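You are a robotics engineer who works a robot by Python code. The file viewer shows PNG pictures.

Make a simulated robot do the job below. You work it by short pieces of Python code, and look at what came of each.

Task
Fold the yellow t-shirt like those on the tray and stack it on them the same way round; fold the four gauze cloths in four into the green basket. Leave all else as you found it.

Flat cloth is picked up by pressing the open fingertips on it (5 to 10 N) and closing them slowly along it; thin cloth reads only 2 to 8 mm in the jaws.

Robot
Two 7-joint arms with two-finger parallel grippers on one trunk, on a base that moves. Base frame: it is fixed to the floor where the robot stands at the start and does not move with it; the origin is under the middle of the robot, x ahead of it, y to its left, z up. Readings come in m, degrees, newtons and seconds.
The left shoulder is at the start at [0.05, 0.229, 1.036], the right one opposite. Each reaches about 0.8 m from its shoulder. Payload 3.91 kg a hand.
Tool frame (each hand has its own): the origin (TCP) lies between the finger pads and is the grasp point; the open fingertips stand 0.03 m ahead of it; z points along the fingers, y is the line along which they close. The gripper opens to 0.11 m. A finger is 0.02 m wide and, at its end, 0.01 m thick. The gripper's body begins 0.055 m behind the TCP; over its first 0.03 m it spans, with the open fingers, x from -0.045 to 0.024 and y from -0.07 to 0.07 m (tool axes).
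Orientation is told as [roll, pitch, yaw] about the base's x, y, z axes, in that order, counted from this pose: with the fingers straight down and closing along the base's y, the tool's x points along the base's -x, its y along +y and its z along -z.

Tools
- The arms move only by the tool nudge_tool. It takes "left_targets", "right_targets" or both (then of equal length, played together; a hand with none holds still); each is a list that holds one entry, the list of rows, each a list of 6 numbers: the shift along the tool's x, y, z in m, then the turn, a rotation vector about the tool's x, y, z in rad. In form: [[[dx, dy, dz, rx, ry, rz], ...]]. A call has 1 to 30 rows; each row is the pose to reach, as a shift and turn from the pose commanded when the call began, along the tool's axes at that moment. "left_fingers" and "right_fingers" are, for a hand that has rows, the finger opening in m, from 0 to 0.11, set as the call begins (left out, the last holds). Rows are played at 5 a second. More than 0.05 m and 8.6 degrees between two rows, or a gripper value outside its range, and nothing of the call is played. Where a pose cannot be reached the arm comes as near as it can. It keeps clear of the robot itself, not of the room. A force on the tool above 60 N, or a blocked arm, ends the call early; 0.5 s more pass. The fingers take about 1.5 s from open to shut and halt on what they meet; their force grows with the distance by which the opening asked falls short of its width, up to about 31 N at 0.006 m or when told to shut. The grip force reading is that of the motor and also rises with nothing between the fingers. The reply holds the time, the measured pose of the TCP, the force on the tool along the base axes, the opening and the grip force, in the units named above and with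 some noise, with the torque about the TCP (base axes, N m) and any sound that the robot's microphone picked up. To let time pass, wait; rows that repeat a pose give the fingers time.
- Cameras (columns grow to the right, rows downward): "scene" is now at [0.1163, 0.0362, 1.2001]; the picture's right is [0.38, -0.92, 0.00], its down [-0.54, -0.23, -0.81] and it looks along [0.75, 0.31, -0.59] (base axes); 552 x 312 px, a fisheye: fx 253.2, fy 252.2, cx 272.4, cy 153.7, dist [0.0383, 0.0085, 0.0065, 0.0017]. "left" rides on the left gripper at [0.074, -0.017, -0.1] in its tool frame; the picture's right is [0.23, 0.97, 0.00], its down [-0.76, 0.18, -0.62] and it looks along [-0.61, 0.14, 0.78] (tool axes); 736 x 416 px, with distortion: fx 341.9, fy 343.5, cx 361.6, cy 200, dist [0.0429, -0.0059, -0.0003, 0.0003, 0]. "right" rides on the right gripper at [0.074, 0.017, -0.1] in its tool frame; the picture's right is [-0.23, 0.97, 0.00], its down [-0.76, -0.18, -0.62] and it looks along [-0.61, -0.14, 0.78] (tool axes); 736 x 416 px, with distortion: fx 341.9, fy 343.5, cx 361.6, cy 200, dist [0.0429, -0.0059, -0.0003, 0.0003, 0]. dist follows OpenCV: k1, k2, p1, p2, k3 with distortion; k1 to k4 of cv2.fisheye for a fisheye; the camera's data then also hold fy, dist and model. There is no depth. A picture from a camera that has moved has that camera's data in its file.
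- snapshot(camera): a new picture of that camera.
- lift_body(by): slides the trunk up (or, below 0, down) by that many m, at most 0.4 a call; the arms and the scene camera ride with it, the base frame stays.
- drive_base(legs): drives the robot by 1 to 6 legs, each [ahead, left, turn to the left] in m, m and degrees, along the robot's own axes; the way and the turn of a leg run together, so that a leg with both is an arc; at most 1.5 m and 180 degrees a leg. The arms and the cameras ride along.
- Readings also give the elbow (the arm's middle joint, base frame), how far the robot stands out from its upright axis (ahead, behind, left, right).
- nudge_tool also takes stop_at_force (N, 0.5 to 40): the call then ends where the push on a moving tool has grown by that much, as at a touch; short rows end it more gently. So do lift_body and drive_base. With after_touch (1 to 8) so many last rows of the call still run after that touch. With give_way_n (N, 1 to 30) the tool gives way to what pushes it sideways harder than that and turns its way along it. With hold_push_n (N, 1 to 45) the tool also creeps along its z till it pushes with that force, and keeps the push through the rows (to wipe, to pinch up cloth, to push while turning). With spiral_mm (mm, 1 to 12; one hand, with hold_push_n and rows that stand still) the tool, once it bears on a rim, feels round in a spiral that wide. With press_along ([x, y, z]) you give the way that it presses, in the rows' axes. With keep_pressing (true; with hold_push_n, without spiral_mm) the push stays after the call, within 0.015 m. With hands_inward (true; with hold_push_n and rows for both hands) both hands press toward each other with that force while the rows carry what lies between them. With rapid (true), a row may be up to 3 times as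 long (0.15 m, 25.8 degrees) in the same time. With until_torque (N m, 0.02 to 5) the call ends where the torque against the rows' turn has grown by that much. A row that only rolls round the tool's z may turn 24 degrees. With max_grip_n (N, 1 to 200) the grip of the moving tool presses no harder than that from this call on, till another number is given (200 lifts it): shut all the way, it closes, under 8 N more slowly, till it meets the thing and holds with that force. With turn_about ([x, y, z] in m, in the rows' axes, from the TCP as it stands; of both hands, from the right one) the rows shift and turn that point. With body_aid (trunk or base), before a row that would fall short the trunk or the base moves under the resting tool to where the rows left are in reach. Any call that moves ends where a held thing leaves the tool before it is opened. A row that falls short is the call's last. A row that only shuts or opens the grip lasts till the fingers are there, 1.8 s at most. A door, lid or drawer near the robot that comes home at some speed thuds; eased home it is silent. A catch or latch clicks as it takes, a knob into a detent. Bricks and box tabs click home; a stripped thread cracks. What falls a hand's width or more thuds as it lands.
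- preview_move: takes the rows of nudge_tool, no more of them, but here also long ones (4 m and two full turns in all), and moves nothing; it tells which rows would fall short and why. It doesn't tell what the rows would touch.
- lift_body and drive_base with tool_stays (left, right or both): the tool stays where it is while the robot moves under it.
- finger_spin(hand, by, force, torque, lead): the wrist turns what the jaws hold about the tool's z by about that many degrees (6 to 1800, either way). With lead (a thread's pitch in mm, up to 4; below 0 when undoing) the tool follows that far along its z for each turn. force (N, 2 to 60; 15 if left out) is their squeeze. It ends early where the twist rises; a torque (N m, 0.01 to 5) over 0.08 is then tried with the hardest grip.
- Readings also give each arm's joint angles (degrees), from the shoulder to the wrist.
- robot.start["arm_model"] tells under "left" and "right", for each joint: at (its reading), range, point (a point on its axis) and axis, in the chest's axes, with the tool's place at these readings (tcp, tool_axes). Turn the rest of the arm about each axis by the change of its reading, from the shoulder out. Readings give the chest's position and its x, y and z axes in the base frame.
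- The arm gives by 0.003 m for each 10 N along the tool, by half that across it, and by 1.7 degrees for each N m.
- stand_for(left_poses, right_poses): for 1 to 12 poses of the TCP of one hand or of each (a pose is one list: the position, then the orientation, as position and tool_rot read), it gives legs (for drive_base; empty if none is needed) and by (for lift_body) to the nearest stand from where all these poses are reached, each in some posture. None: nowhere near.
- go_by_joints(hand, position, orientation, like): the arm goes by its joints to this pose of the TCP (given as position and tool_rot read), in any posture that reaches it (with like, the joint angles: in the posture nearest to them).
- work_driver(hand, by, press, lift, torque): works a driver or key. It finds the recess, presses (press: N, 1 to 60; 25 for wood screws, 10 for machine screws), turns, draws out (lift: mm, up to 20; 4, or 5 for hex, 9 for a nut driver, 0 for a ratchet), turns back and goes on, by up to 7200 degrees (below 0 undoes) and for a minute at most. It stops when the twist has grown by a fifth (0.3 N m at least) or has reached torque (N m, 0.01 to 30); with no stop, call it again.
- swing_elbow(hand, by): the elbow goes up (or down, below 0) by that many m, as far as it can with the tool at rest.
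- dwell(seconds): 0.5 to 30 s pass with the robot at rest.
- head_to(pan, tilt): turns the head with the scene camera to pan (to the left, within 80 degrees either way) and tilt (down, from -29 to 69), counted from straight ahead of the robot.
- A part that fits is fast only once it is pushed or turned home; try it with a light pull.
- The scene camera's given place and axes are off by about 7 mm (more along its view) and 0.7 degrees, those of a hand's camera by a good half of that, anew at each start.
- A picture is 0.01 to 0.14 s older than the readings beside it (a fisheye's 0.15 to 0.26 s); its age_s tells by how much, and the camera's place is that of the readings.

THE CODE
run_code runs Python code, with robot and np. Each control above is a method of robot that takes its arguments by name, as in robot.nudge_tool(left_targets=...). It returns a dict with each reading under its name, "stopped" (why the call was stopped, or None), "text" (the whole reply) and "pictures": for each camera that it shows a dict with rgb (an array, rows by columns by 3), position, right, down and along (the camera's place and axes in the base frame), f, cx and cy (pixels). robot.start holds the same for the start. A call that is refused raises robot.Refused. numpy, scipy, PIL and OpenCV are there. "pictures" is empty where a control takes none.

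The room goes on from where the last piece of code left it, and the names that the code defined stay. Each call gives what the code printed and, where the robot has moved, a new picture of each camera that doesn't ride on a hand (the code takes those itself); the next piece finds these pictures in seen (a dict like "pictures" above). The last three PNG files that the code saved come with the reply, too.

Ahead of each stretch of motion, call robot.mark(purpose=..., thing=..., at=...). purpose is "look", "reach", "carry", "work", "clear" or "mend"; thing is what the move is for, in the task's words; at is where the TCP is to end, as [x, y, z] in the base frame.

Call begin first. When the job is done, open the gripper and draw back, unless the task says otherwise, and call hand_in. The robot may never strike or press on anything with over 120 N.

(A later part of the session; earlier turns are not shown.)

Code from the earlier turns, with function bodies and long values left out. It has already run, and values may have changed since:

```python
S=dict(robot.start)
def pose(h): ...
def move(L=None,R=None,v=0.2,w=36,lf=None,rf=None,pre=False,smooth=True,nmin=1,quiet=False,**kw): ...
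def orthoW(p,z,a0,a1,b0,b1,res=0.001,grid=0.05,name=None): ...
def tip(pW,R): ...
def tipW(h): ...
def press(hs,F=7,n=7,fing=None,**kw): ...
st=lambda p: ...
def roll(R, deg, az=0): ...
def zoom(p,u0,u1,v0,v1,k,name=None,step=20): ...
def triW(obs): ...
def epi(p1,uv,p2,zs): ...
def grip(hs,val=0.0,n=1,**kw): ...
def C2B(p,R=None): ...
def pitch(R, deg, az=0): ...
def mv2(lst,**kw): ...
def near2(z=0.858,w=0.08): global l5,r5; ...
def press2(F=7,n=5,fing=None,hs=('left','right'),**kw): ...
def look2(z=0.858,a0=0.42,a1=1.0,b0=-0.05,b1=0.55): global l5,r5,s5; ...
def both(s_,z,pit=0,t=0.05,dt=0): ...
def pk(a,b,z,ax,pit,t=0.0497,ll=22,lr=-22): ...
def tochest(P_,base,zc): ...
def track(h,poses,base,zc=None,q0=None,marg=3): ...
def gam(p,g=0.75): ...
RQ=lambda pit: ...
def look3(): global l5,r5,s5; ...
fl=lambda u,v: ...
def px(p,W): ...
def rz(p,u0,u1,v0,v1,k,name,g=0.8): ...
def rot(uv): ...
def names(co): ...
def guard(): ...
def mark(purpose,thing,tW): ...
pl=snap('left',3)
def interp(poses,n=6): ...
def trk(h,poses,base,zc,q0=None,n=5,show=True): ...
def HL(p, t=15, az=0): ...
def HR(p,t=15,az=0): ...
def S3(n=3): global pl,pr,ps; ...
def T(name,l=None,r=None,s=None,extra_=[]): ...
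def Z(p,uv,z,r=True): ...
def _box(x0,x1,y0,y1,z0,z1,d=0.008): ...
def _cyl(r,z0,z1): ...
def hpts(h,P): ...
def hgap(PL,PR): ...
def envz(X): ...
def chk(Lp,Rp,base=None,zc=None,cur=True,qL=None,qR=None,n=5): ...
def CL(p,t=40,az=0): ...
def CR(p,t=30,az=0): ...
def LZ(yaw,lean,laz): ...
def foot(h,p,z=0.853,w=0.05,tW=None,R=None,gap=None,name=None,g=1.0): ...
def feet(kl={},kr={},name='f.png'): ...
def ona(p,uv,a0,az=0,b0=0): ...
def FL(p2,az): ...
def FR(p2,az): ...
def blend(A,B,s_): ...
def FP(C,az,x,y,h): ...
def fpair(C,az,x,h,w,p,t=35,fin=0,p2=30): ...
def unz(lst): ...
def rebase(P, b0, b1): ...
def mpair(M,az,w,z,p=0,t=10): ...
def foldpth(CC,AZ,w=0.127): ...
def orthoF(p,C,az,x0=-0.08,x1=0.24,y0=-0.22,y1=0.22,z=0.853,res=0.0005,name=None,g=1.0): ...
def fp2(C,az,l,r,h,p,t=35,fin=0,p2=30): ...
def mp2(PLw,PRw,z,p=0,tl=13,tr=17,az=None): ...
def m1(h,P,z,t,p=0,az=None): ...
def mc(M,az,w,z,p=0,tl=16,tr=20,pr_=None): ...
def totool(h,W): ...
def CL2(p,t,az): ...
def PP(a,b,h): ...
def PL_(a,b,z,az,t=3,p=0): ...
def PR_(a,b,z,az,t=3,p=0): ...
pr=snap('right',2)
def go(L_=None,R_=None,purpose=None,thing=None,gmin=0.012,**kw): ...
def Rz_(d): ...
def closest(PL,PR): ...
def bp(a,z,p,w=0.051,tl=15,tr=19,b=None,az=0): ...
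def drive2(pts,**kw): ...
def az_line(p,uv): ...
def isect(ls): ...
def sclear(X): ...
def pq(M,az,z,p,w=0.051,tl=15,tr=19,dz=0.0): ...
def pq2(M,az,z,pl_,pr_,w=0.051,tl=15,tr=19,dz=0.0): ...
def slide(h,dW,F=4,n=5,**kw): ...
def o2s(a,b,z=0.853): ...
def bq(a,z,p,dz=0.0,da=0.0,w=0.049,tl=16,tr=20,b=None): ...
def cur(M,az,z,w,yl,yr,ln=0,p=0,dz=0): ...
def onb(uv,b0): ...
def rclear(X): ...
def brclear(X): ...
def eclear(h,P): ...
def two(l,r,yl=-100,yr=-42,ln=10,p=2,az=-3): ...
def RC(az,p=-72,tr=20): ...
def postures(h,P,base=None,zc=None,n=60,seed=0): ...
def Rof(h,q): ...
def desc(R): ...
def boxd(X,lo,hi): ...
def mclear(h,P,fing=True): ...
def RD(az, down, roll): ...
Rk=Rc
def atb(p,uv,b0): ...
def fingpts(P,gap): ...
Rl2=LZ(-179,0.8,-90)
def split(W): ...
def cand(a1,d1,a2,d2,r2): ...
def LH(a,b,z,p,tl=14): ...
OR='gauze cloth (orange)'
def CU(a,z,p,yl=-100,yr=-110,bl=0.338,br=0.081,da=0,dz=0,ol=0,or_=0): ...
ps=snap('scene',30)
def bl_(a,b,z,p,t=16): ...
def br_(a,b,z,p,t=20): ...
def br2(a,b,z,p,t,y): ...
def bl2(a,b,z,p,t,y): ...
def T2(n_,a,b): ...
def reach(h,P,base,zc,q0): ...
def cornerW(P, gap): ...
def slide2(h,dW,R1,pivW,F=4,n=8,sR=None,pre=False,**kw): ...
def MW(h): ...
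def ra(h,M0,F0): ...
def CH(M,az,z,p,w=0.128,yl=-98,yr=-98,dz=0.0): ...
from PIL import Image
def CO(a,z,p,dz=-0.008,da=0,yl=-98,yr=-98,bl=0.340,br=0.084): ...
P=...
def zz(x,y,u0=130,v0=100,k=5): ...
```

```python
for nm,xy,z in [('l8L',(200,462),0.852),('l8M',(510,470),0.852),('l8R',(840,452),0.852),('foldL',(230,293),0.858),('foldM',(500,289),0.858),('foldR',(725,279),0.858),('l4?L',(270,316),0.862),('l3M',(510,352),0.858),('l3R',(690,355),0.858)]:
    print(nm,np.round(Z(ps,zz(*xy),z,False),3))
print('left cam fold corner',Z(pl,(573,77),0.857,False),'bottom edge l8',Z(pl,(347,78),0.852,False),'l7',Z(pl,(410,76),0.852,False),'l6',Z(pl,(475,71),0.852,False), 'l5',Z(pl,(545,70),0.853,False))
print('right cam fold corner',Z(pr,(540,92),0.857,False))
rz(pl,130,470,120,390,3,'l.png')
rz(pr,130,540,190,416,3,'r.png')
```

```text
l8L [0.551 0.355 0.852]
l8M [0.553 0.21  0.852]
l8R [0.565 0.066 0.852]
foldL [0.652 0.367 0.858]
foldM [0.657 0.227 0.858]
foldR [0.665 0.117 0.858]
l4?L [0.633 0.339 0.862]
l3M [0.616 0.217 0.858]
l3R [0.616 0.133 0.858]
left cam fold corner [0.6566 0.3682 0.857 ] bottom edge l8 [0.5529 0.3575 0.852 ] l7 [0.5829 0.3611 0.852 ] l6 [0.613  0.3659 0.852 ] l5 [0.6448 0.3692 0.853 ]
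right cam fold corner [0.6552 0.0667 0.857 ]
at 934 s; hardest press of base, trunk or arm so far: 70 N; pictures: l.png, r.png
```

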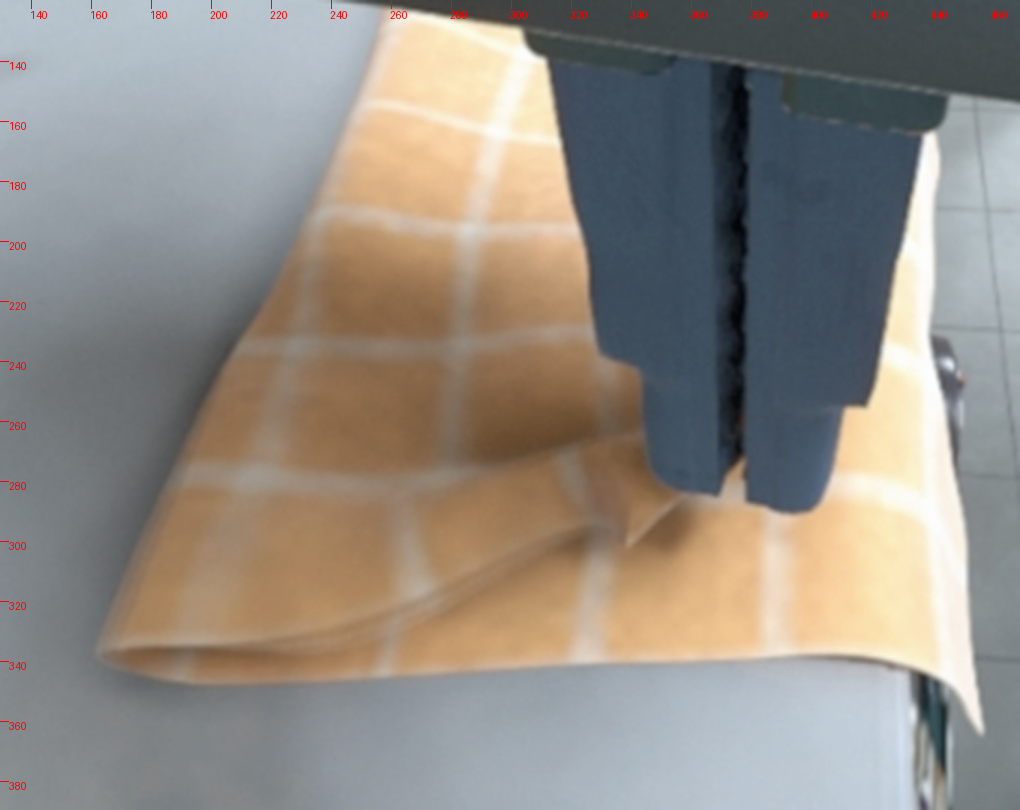

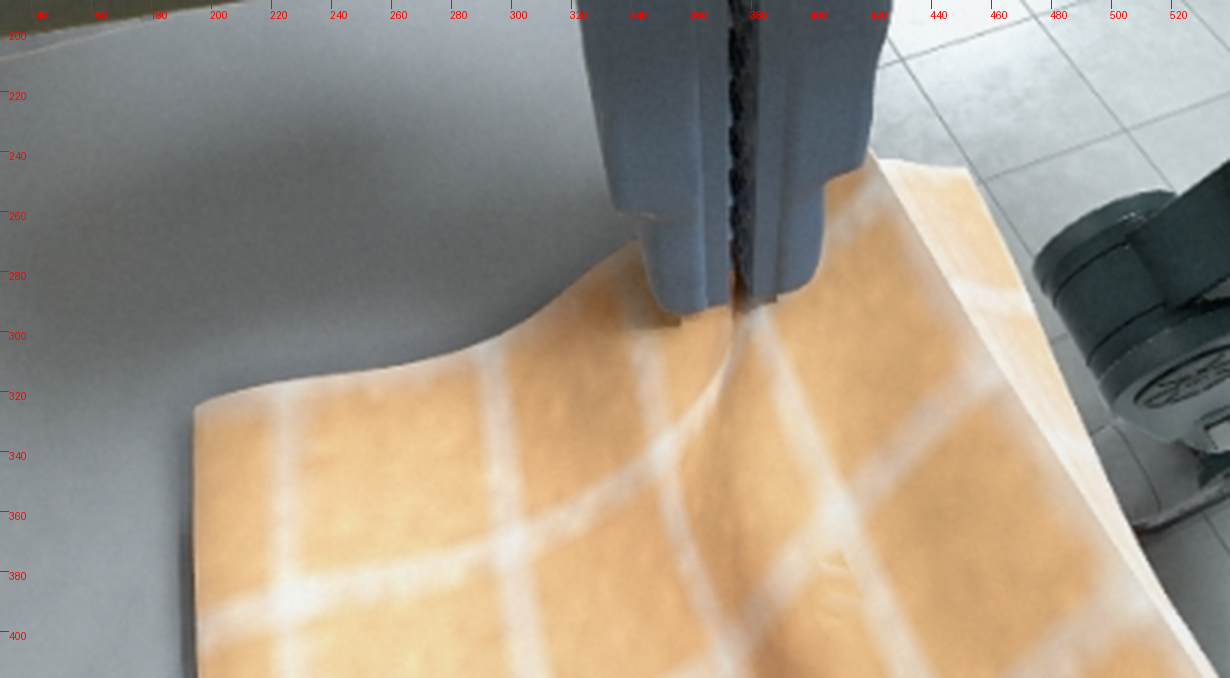

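```python
P=[CO(0.552,0.873,-7,dz=-0.003,da=0.012,bl=0.342,br=0.084),CO(0.539,0.8625,-15,dz=-0.001,da=0.013,bl=0.343,br=0.084)]
ok=go([p[0] for p in P],[p[1] for p in P],'work',OR,v=0.08,w=30)
S3(4)
zoom(ps,130,350,100,240,5,'z.png')
rz(pl,100,520,120,416,2.5,'l.png')
rz(pr,100,560,150,416,2.5,'r.png')
```

```text
min gap 0.108 env 0.074 elbR b -0.18
preview 4 rows: every row is in reach
  > left joints allow a turn about the tool's z of: [120.0, -220.0]
  > right joints allow a turn about the tool's z of: [210.0, -150.0]
  > hardest press of base, trunk or arm so far: 70 N
  > stops so far: 2
  left [0.4347, 0.4699, 0.892] [-14.6, -2.2, -82.9] F [-0.2, 0.5, 0.5] gap 0.002 11.9 q [84.3, 46.6, -95.7, 97.5, 96.3, -90.1, -48.0]
  right [0.5129, 0.2227, 0.8916] [-14.8, -2.0, -82.9] F [0.1, 1.4, 0.7] gap 0.0017 12.3 q [94.5, 15.2, -110.3, 83.5, -69.1, 77.9, -18.7]
  t 934.8 base [0.0824, 0.1419, 15.4] chest [0.0817, 0.1427, 1.1505]
Traceback (most recent call last):
  File "code422", line 5, in <module>
    rz(pl,100,520,120,416,2.5,'l.png')
    ~~^^^^^^^^^^^^^^^^^^^^^^^^^^^^^^^^
  File "code75", line 4, in rz
    im=Image.fromarray(im[v0:v1,u0:u1]).resize(((u1-u0)*k,(v1-v0)*k),Image.LANCZOS)
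TypeError: 'float' object cannot be interpreted as an integer
at 935 s; hardest press of base, trunk or arm so far: 70 N; pictures: scene, z.png
```

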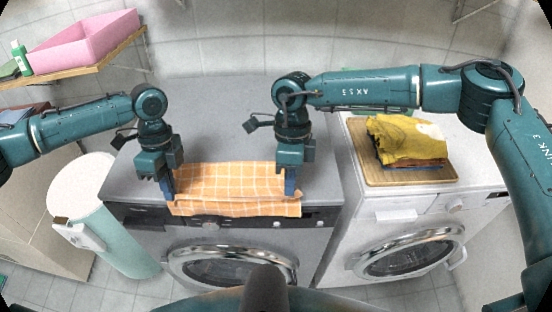

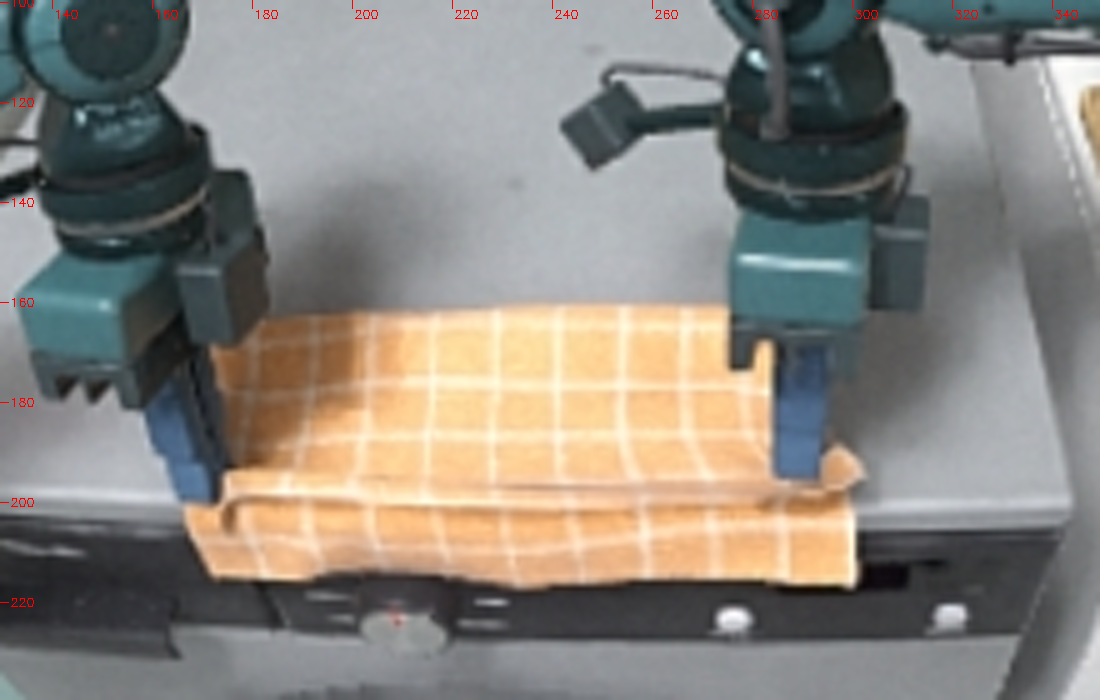

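```python
rz(pl,100,480,120,416,3,'l.png')
rz(pr,100,520,150,416,3,'r.png')
for nm,xy,z in [('foldL',(250,320),0.858),('foldM',(500,306),0.858),('foldR',(725,305),0.858),('l4M',(500,326),0.862),('l3M',(500,385),0.858),('l2M',(500,436),0.858)]:
    print(nm,np.round(Z(ps,zz(*xy),z,False),3))
```

```text
foldL [0.634 0.351 0.858]
foldM [0.646 0.226 0.858]
foldR [0.648 0.117 0.858]
l4M [0.629 0.223 0.862]
l3M [0.596 0.219 0.858]
l2M [0.567 0.216 0.858]
at 935 s; hardest press of base, trunk or arm so far: 70 N; pictures: l.png, r.png
```

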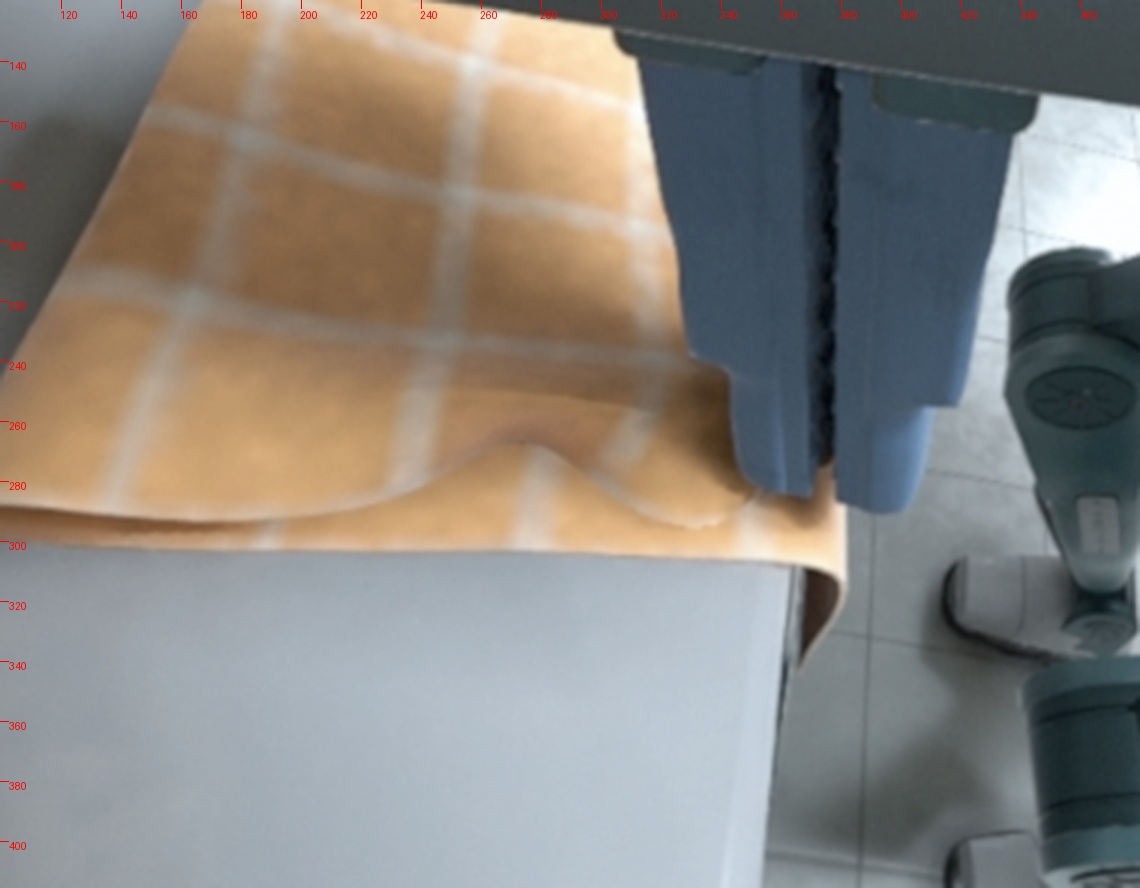

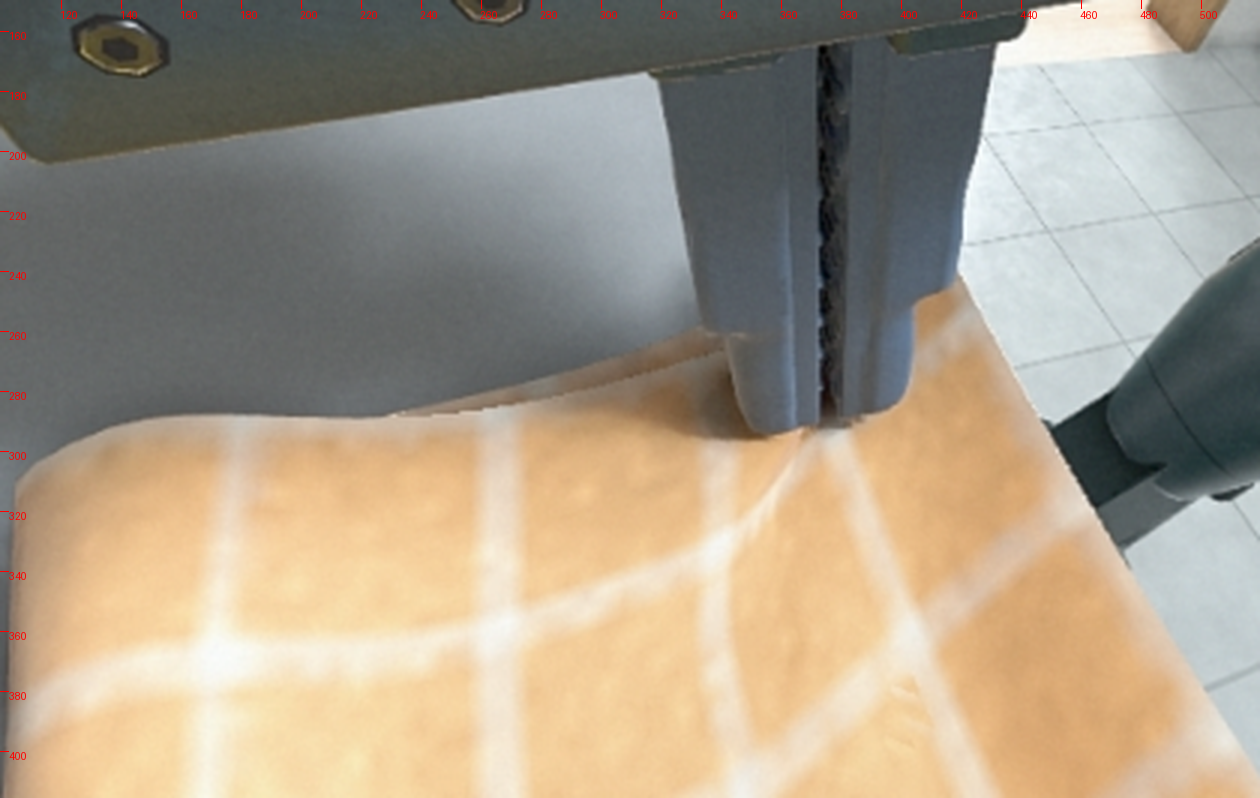

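```python
for nm,uv,z in [('b8',(349,304),0.852),('b7',(277,302),0.852),('b6',(189,301),0.852),('t4',(137,290),0.858),('t3',(235,282),0.857),('t2',(303,277),0.858),('t4 1in',(163,220),0.858),('t3 1in',(246,234),0.856),('t2 1in',(315,238),0.856)]:
    print('L',nm,np.round(Z(pl,uv,z),3))
for nm,uv,z in [('apex',(102,312),0.858),('t4',(175,290),0.86),('t3',(263,286),0.857),('t2',(338,268),0.858),('t4 1in',(168,370),0.86),('t3 1in',(263,358),0.857),('t2 1in',(336,333),0.858),('b?',(283,278),0.852),('hem',(465,320),0.866)]:
    print('R',nm,np.round(Z(pr,uv,z),3))
rz(pr,220,380,230,320,7,'r.png',1.0)
zoom(ps,230,330,170,230,10,'z.png',10)
```

```text
L b8 [0.539 0.358 0.852]
L b7 [0.568 0.362 0.852]
L b6 [0.6   0.368 0.852]
L t4 [0.616 0.37  0.858]
L t3 [0.586 0.36  0.857]
L t2 [0.561 0.352 0.858]
L t4 1in [0.621 0.339 0.858]
L t3 1in [0.589 0.337 0.856]
L t2 1in [0.56  0.331 0.856]
R apex [0.64  0.078 0.858]
R t4 [0.619 0.076 0.86 ]
R t3 [0.589 0.079 0.857]
R t2 [0.558 0.078 0.858]
R t4 1in [0.621 0.104 0.86 ]
R t3 1in [0.594 0.107 0.857]
R t2 1in [0.567 0.106 0.858]
R b? [0.58  0.074 0.852]
R hem [0.517 0.118 0.866]
at 935 s; hardest press of base, trunk or arm so far: 70 N; pictures: r.png, z.png
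```

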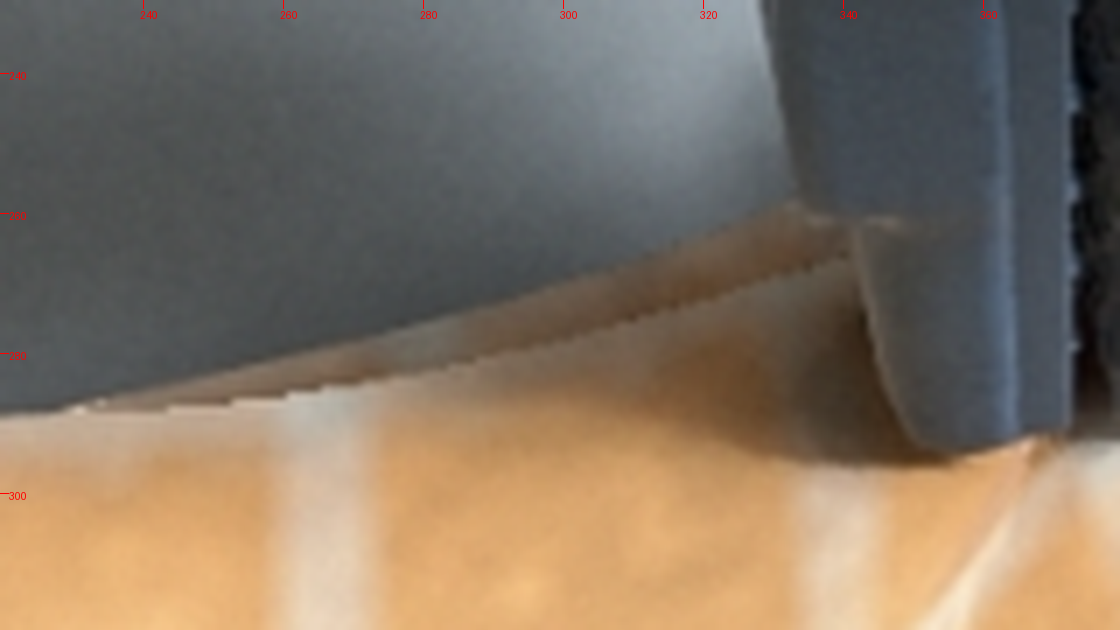

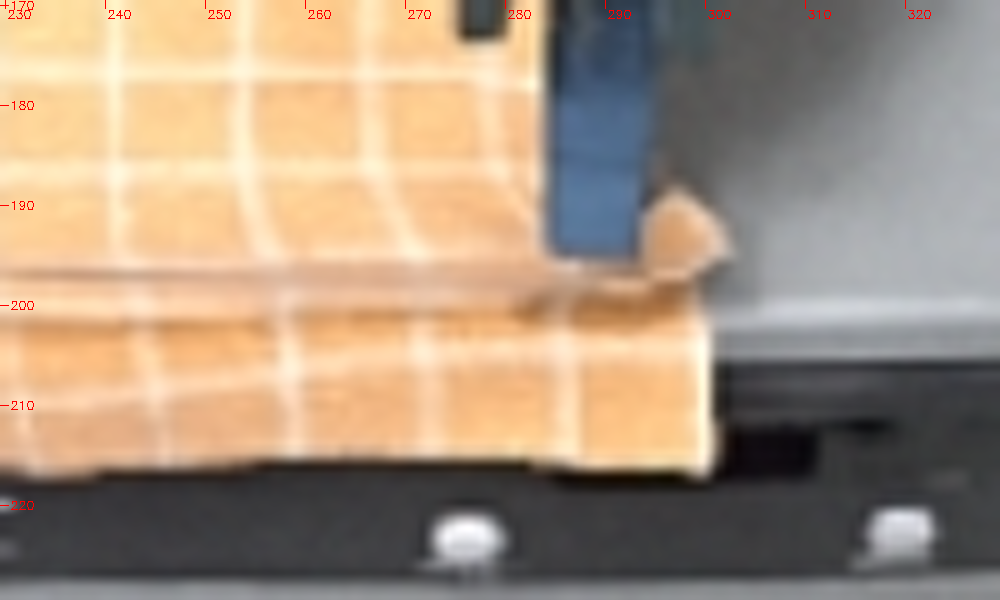

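```python
P=[CO(0.531,0.8625,-15,dz=-0.001,da=0.014,bl=0.343,br=0.084)]
ok=go([p[0] for p in P],[p[1] for p in P],'clear',OR,v=0.012,w=30,lf=0.02,rf=0.02,nmin=4)
P=[CO(0.524,0.876,-15,dz=-0.001,da=0.014,bl=0.343,br=0.084),CO(0.522,0.905,-10,dz=-0.001,da=0.0,bl=0.343,br=0.080)]
ok=go([p[0] for p in P],[p[1] for p in P],'clear',OR,v=0.08,w=30)
S3(4)
zoom(ps,130,350,100,240,5,'z.png')
rz(pl,100,520,120,416,2,'l.png')
rz(pr,100,560,150,416,2,'r.png')
```

```text
min gap 0.110 env 0.074 elbR b -0.17
preview 5 rows: every row is in reach
  > left joints allow a turn about the tool's z of: [120.0, -220.0]
  > right joints allow a turn about the tool's z of: [210.0, -150.0]
  > hardest press of base, trunk or arm so far: 70 N
  > stops so far: 2
  left [0.4267, 0.4676, 0.8918] [-15.1, -1.8, -82.9] F [-0.4, 1.2, 0.2] gap 0.02 0.0 q [84.2, 47.2, -95.9, 99.2, 96.2, -90.4, -46.8]
  right [0.5071, 0.2212, 0.8908] [-14.8, -2.0, -82.9] F [0.3, 0.9, 0.6] gap 0.0197 0.1 q [94.6, 15.7, -110.4, 85.2, -69.4, 77.3, -17.6]
  t 936.3 base [0.0824, 0.1419, 15.4] chest [0.0815, 0.1428, 1.1505]
min gap 0.109 env 0.074 elbR b -0.19
preview 5 rows: every row is in reach
  > left joints allow a turn about the tool's z of: [120.0, -210.0]
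  > right joints allow a turn about the tool's z of: [200.0, -160.0]
  > hardest press of base, trunk or arm so far: 70 N
  > stops so far: 2
  left [0.4221, 0.4665, 0.9351] [-9.5, -1.5, -83.1] F [-0.1, 1.1, 0.1] gap 0.02 0.1 q [90.1, 50.8, -95.2, 106.4, 96.6, -90.5, -43.3]
  right [0.4887, 0.2109, 0.9342] [-9.7, -1.2, -83.0] F [0.2, 1.0, 0.6] gap 0.0197 0.0 q [101.9, 19.5, -110.0, 96.8, -70.5, 75.8, -10.2]
  t 937.8 base [0.0824, 0.1419, 15.4] chest [0.0817, 0.1428, 1.1504]
at 938 s; hardest press of base, trunk or arm so far: 70 N; pictures: scene, z.png, l.png, r.png
```

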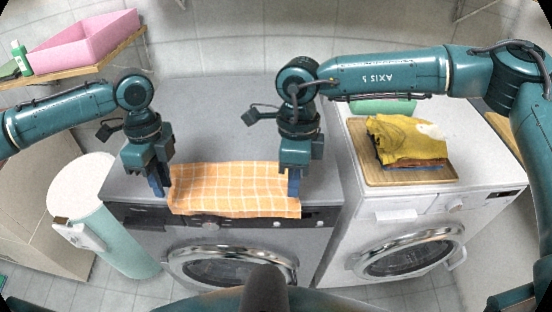

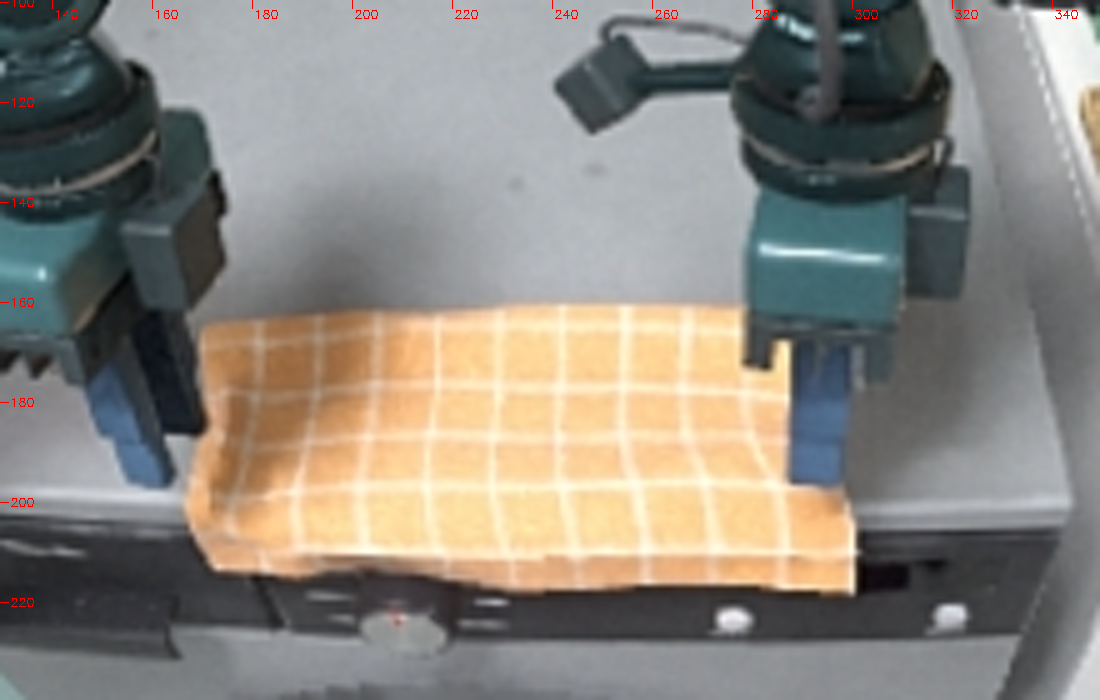

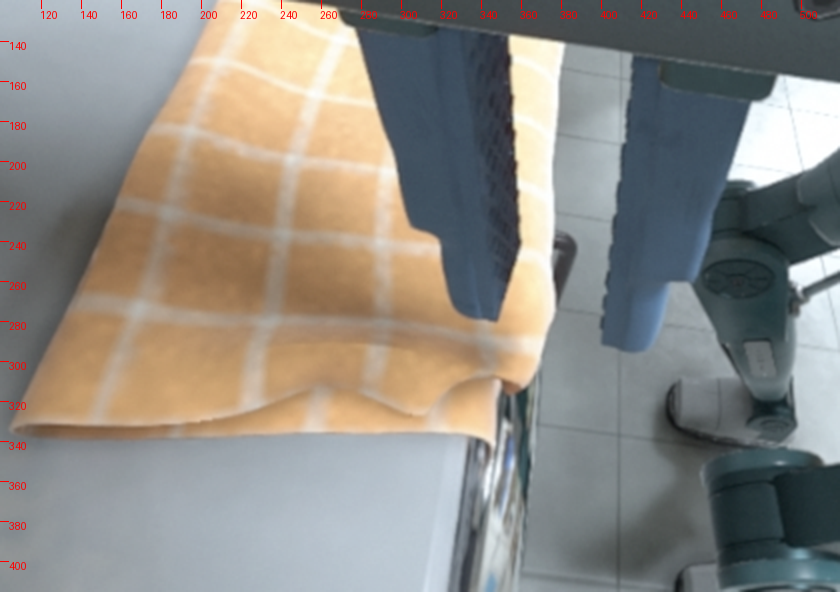

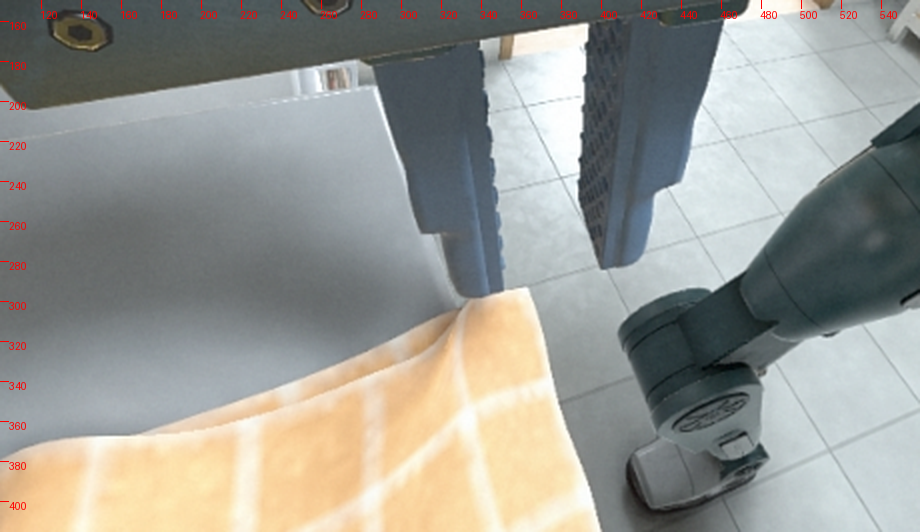

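```python
import linecache
ks=[k for k in linecache.cache if k.startswith('code')]
ks.sort(key=lambda s:int(s[4:]))
print(len(ks),ks[:3],ks[-3:])
hits=[k for k in ks if 'Rl2' in ''.join(linecache.cache[k][2])]
print(hits)
```

```text
427 ['code0', 'code1', 'code2'] ['code424', 'code425', 'code426']
['code252', 'code313', 'code316', 'code318', 'code426']
at 938 s; hardest press of base, trunk or arm so far: 70 N; pictures: none, as the robot has not moved
```

```python
print(Z(pr,(364,294),0.85),Z(pr,(330,303),0.854),Z(pr,(100,380),0.858))
T('top corner',r=(364,294),s=(300.5,210.5))
Rp=[tip([0.485,0.05,0.90],LZ(-150,20,85)),tip([0.462,0.026,0.883],RD(103,42,30)),tip([0.46,0.028,0.866],RD(85,22,22)),tip([0.478,0.044,0.836],Rk)]
Lp=[tip([0.56,0.31,0.925],LZ(-122,8,0)),tip([0.605,0.24,0.93],LZ(-148,3,0)),tip([0.635,0.16,0.92],LZ(-170,0,0)),tip([0.636,0.102,0.89],Rl2)]
chk(Lp,Rp)
print(np.round([mclear('right',P) for P in interp([pose('right')]+Rp,4)],3))
print(move(L=Lp,R=Rp,pre=True,w=40)['text'][:400])
```

```text
[0.5109 0.0637 0.85  ] [0.5325 0.0654 0.854 ] [0.6341 0.0726 0.858 ]
top corner [0.5118 0.0641 0.8522] [0.0006, 0.0006]
0 L 0.000 [90, 51, -95, 107, 97, -90, -43] R 0.000 [102, 19, -110, 97, -70, 76, -10] elbR b -0.19 z 1.21 elbL z 1.15 gap 0.117 env 0.126 0.125
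1 L 0.000 [92, 49, -94, 114, 83, -84, -58] R 0.000 [106, 41, -117, 123, -86, 50, 49] elbR b -0.30 z 1.21 elbL z 1.15 gap 0.122 env 0.135 0.111
2 L 0.000 [93, 32, -94, 95, 89, -86, -86] R 0.000 [85, 60, -108, 117, -55, 43, -10] elbR b -0.37 z 1.13 elbL z 1.16 gap 0.167 env 0.155 0.046
3 L 0.000 [91, 15, -93, 76, 92, -87, -110] R 0.000 [59, 69, -97, 119, -29, 25, -33] elbR b -0.39 z 1.08 elbL z 1.15 gap 0.167 env 0.154 0.030
4 L 0.000 [88, 5, -94, 67, 90, -84, -118] R 0.000 [4, 59, -53, 127, -19, -10, -52] elbR b -0.39 z 0.98 elbL z 1.14 gap 0.161 env 0.123 0.031
[0.125 0.121 0.11  0.103 0.105 0.088 0.071 0.056 0.044 0.036 0.033 0.025 0.031 0.025 0.029 0.044 0.062]
preview 20 rows: every row is in reach
every row is in reach
at 938 s; hardest press of base, trunk or arm so far: 70 N; pictures: scene
```

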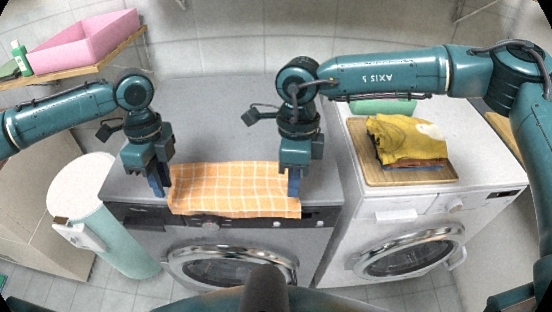

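```python
ok=go(Lp,Rp,'reach',OR,w=40,lf=0.029,rf=0.058)
S3(4); rz(pr,280,520,240,416,5,'r.png',g=1.5); zoom(ps,240,330,140,245,9,'s.png',step=10); foot('left',pl,z=0.854,w=0.05,tW=[0.632,0.095,0.854],name='f.png',g=1.6);
```

```text
min gap 0.122 env 0.024 elbR b -0.39
preview 20 rows: every row is in reach
  > left joints allow a turn about the tool's z of: [50.0, -290.0]
  > right joints allow a turn about the tool's z of: [340.0, -180.0]
  > hardest press of base, trunk or arm so far: 70 N
  > stops so far: 2
  left [0.5878, 0.2605, 0.9197] [0.9, -0.1, -164.3] F [-0.3, 1.0, 0.3] gap 0.029 0.0 q [86.6, 4.9, -92.5, 66.4, 88.6, -85.4, -118.1]
  right [0.439, 0.1388, 0.8455] [-71.8, 17.2, 162.2] F [0.1, 0.6, 0.1] gap 0.0577 0.0 q [4.5, 59.2, -53.7, 127.4, -19.8, -10.4, -50.4]
  t 942.1 base [0.0824, 0.1419, 15.4] chest [0.0815, 0.1428, 1.1496]
at 942 s; hardest press of base, trunk or arm so far: 70 N; pictures: scene, r.png, s.png, f.png
```

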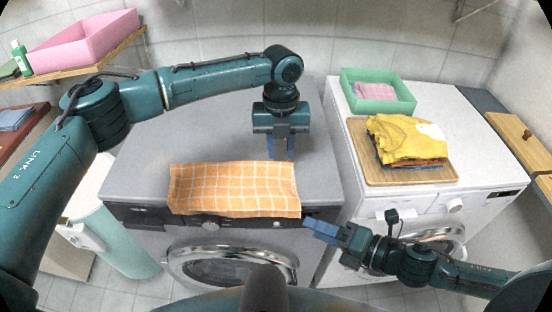

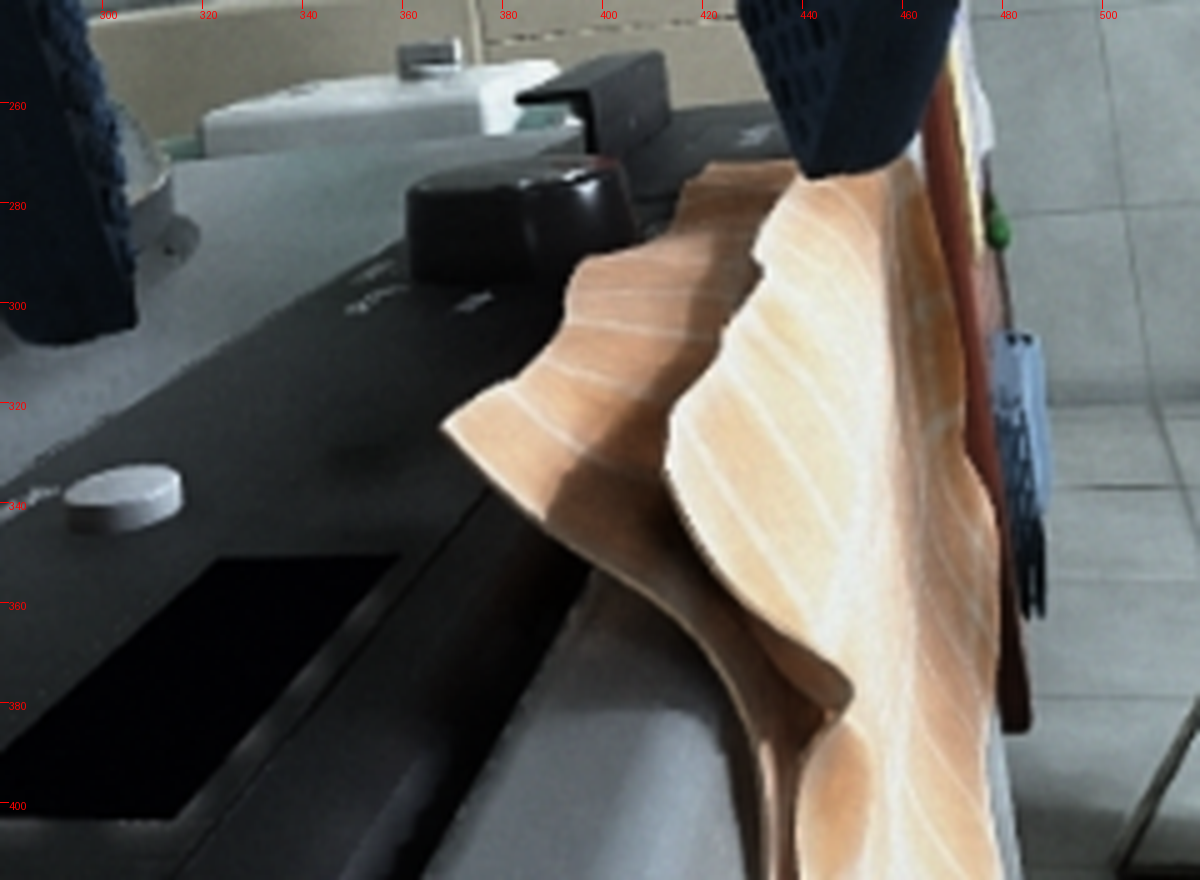

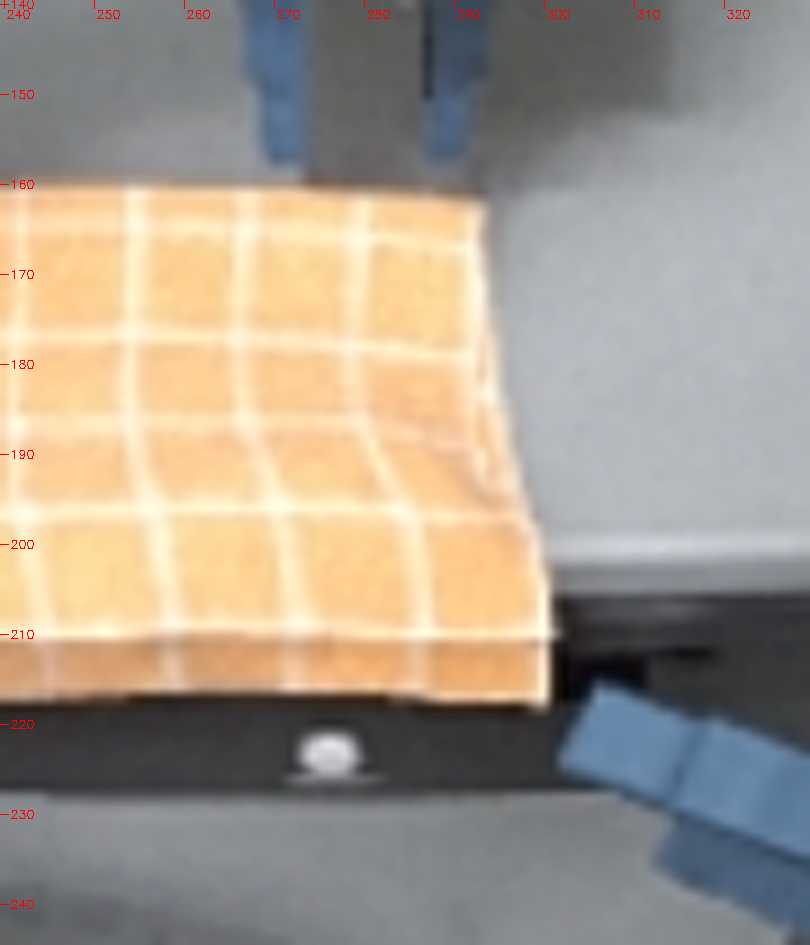

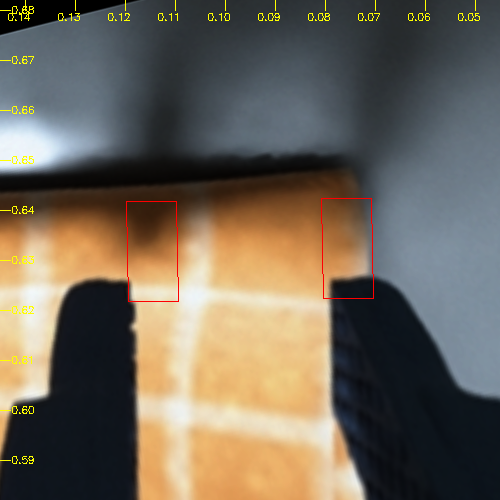

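```python
ok=go([tip([0.640,0.097,0.872],Rl2),tip([0.640,0.096,0.858],Rl2)],None,'reach',OR,v=0.06,lf=0.029)
S3(3); foot('left',pl,z=0.854,w=0.05,name='f.png',g=2.0);
rz(pl,260,500,180,360,5,'l.png',g=1.3)
```

```text
min gap 0.157 env 0.091 elbR b -0.37
preview 4 rows: every row is in reach
  > left joints allow a turn about the tool's z of: [50.0, -290.0]
  > hardest press of base, trunk or arm so far: 70 N
  > stops so far: 2
  left [0.5942, 0.2569, 0.8878] [0.9, -0.2, -164.3] F [-0.5, 1.0, 0.4] gap 0.029 0.0 q [84.2, 2.7, -94.9, 62.3, 87.9, -82.0, -119.8]
  t 943.3 base [0.0824, 0.1419, 15.4] chest [0.0817, 0.143, 1.1499]
at 944 s; hardest press of base, trunk or arm so far: 70 N; pictures: scene, f.png, l.png
```

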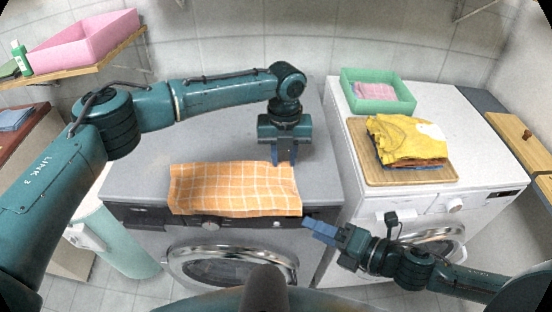

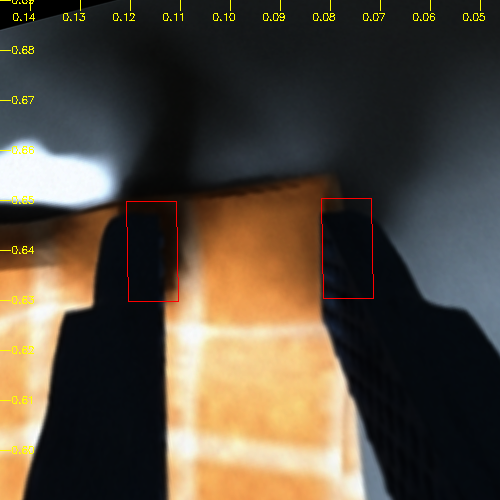

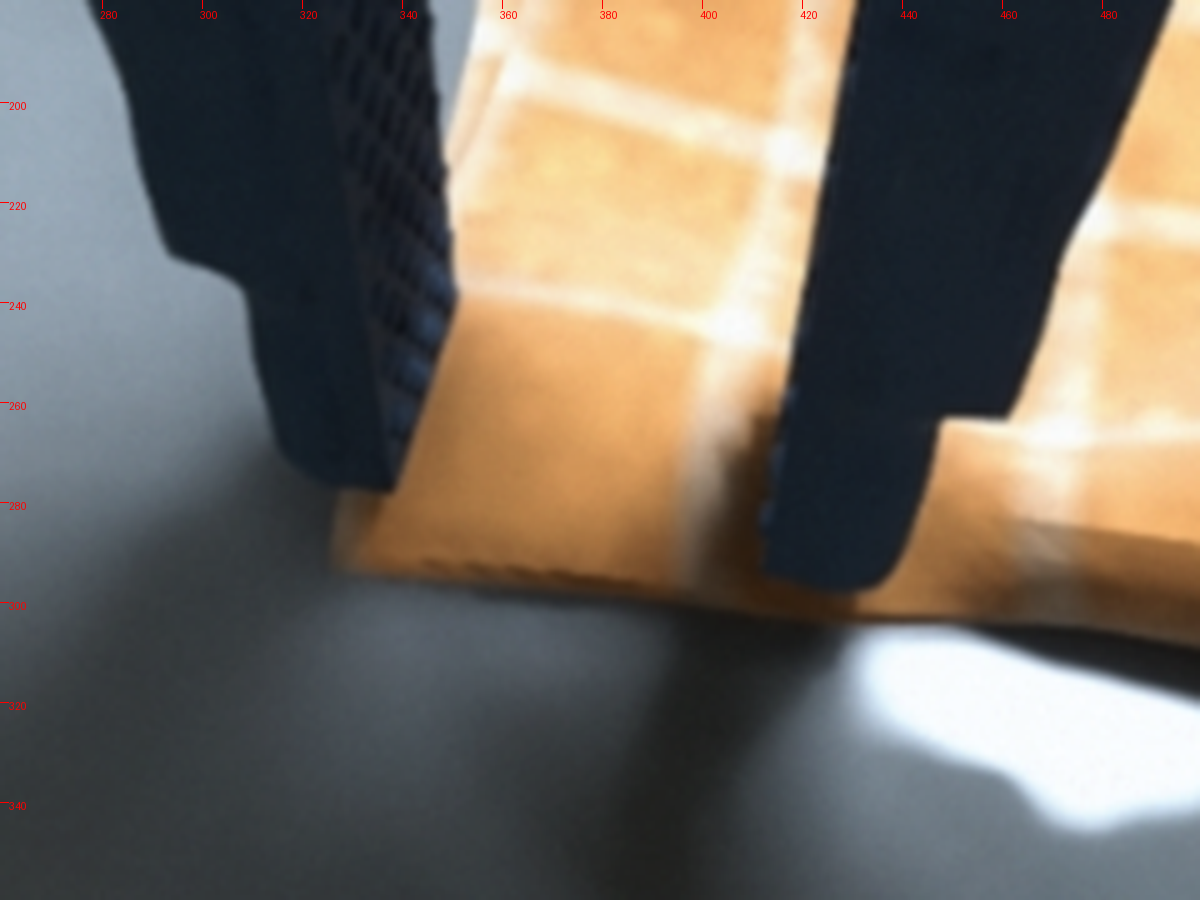

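```python
mark('work',OR,[0.640,0.097,0.882])
move(L=[tip([0.641,0.098,0.854],Rl2)],v=0.03,quiet=True)
press('left',8.5,4); press('left',8.5,2,fing=0.0,max_grip_n=7.5)
S3(3); rz(pl,260,500,180,340,5,'l.png',g=1.3); zoom(ps,240,330,140,245,9,'s.png',step=10); rz(pr,280,520,240,416,5,'r.png',g=1.5)
print(tipW('left'),S['left_finger_gap'])
```

```text
> left joints allow a turn about the tool's z of: [50.0, -290.0]
  > hardest press of base, trunk or arm so far: 70 N
  > stops so far: 2
  > left_mean force: [-1.04, 1.14, 5.9]
  > right_mean force: [0.1, 0.68, 0.09]
  > left joints allow a turn about the tool's z of: [50.0, -290.0]
  > hardest press of base, trunk or arm so far: 70 N
  > stops so far: 2
  left tip [0.6409 0.0983 0.852 ] F [-1.7, 1.2, 10.0] gap 0.029 0.2 t 945.4
  > left_mean force: [-1.2, 0.91, 8.97]
  > right_mean force: [0.11, 0.72, 0.14]
  > left joints allow a turn about the tool's z of: [50.0, -290.0]
  > hardest press of base, trunk or arm so far: 70 N
  > stops so far: 2
  left tip [0.6418 0.0977 0.8521] F [-1.7, 1.1, 9.4] gap 0.0 16.0 t 948.2
[0.6418 0.0977 0.8521] 0.0
at 948 s; hardest press of base, trunk or arm so far: 70 N; pictures: scene, l.png, s.png, r.png
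```

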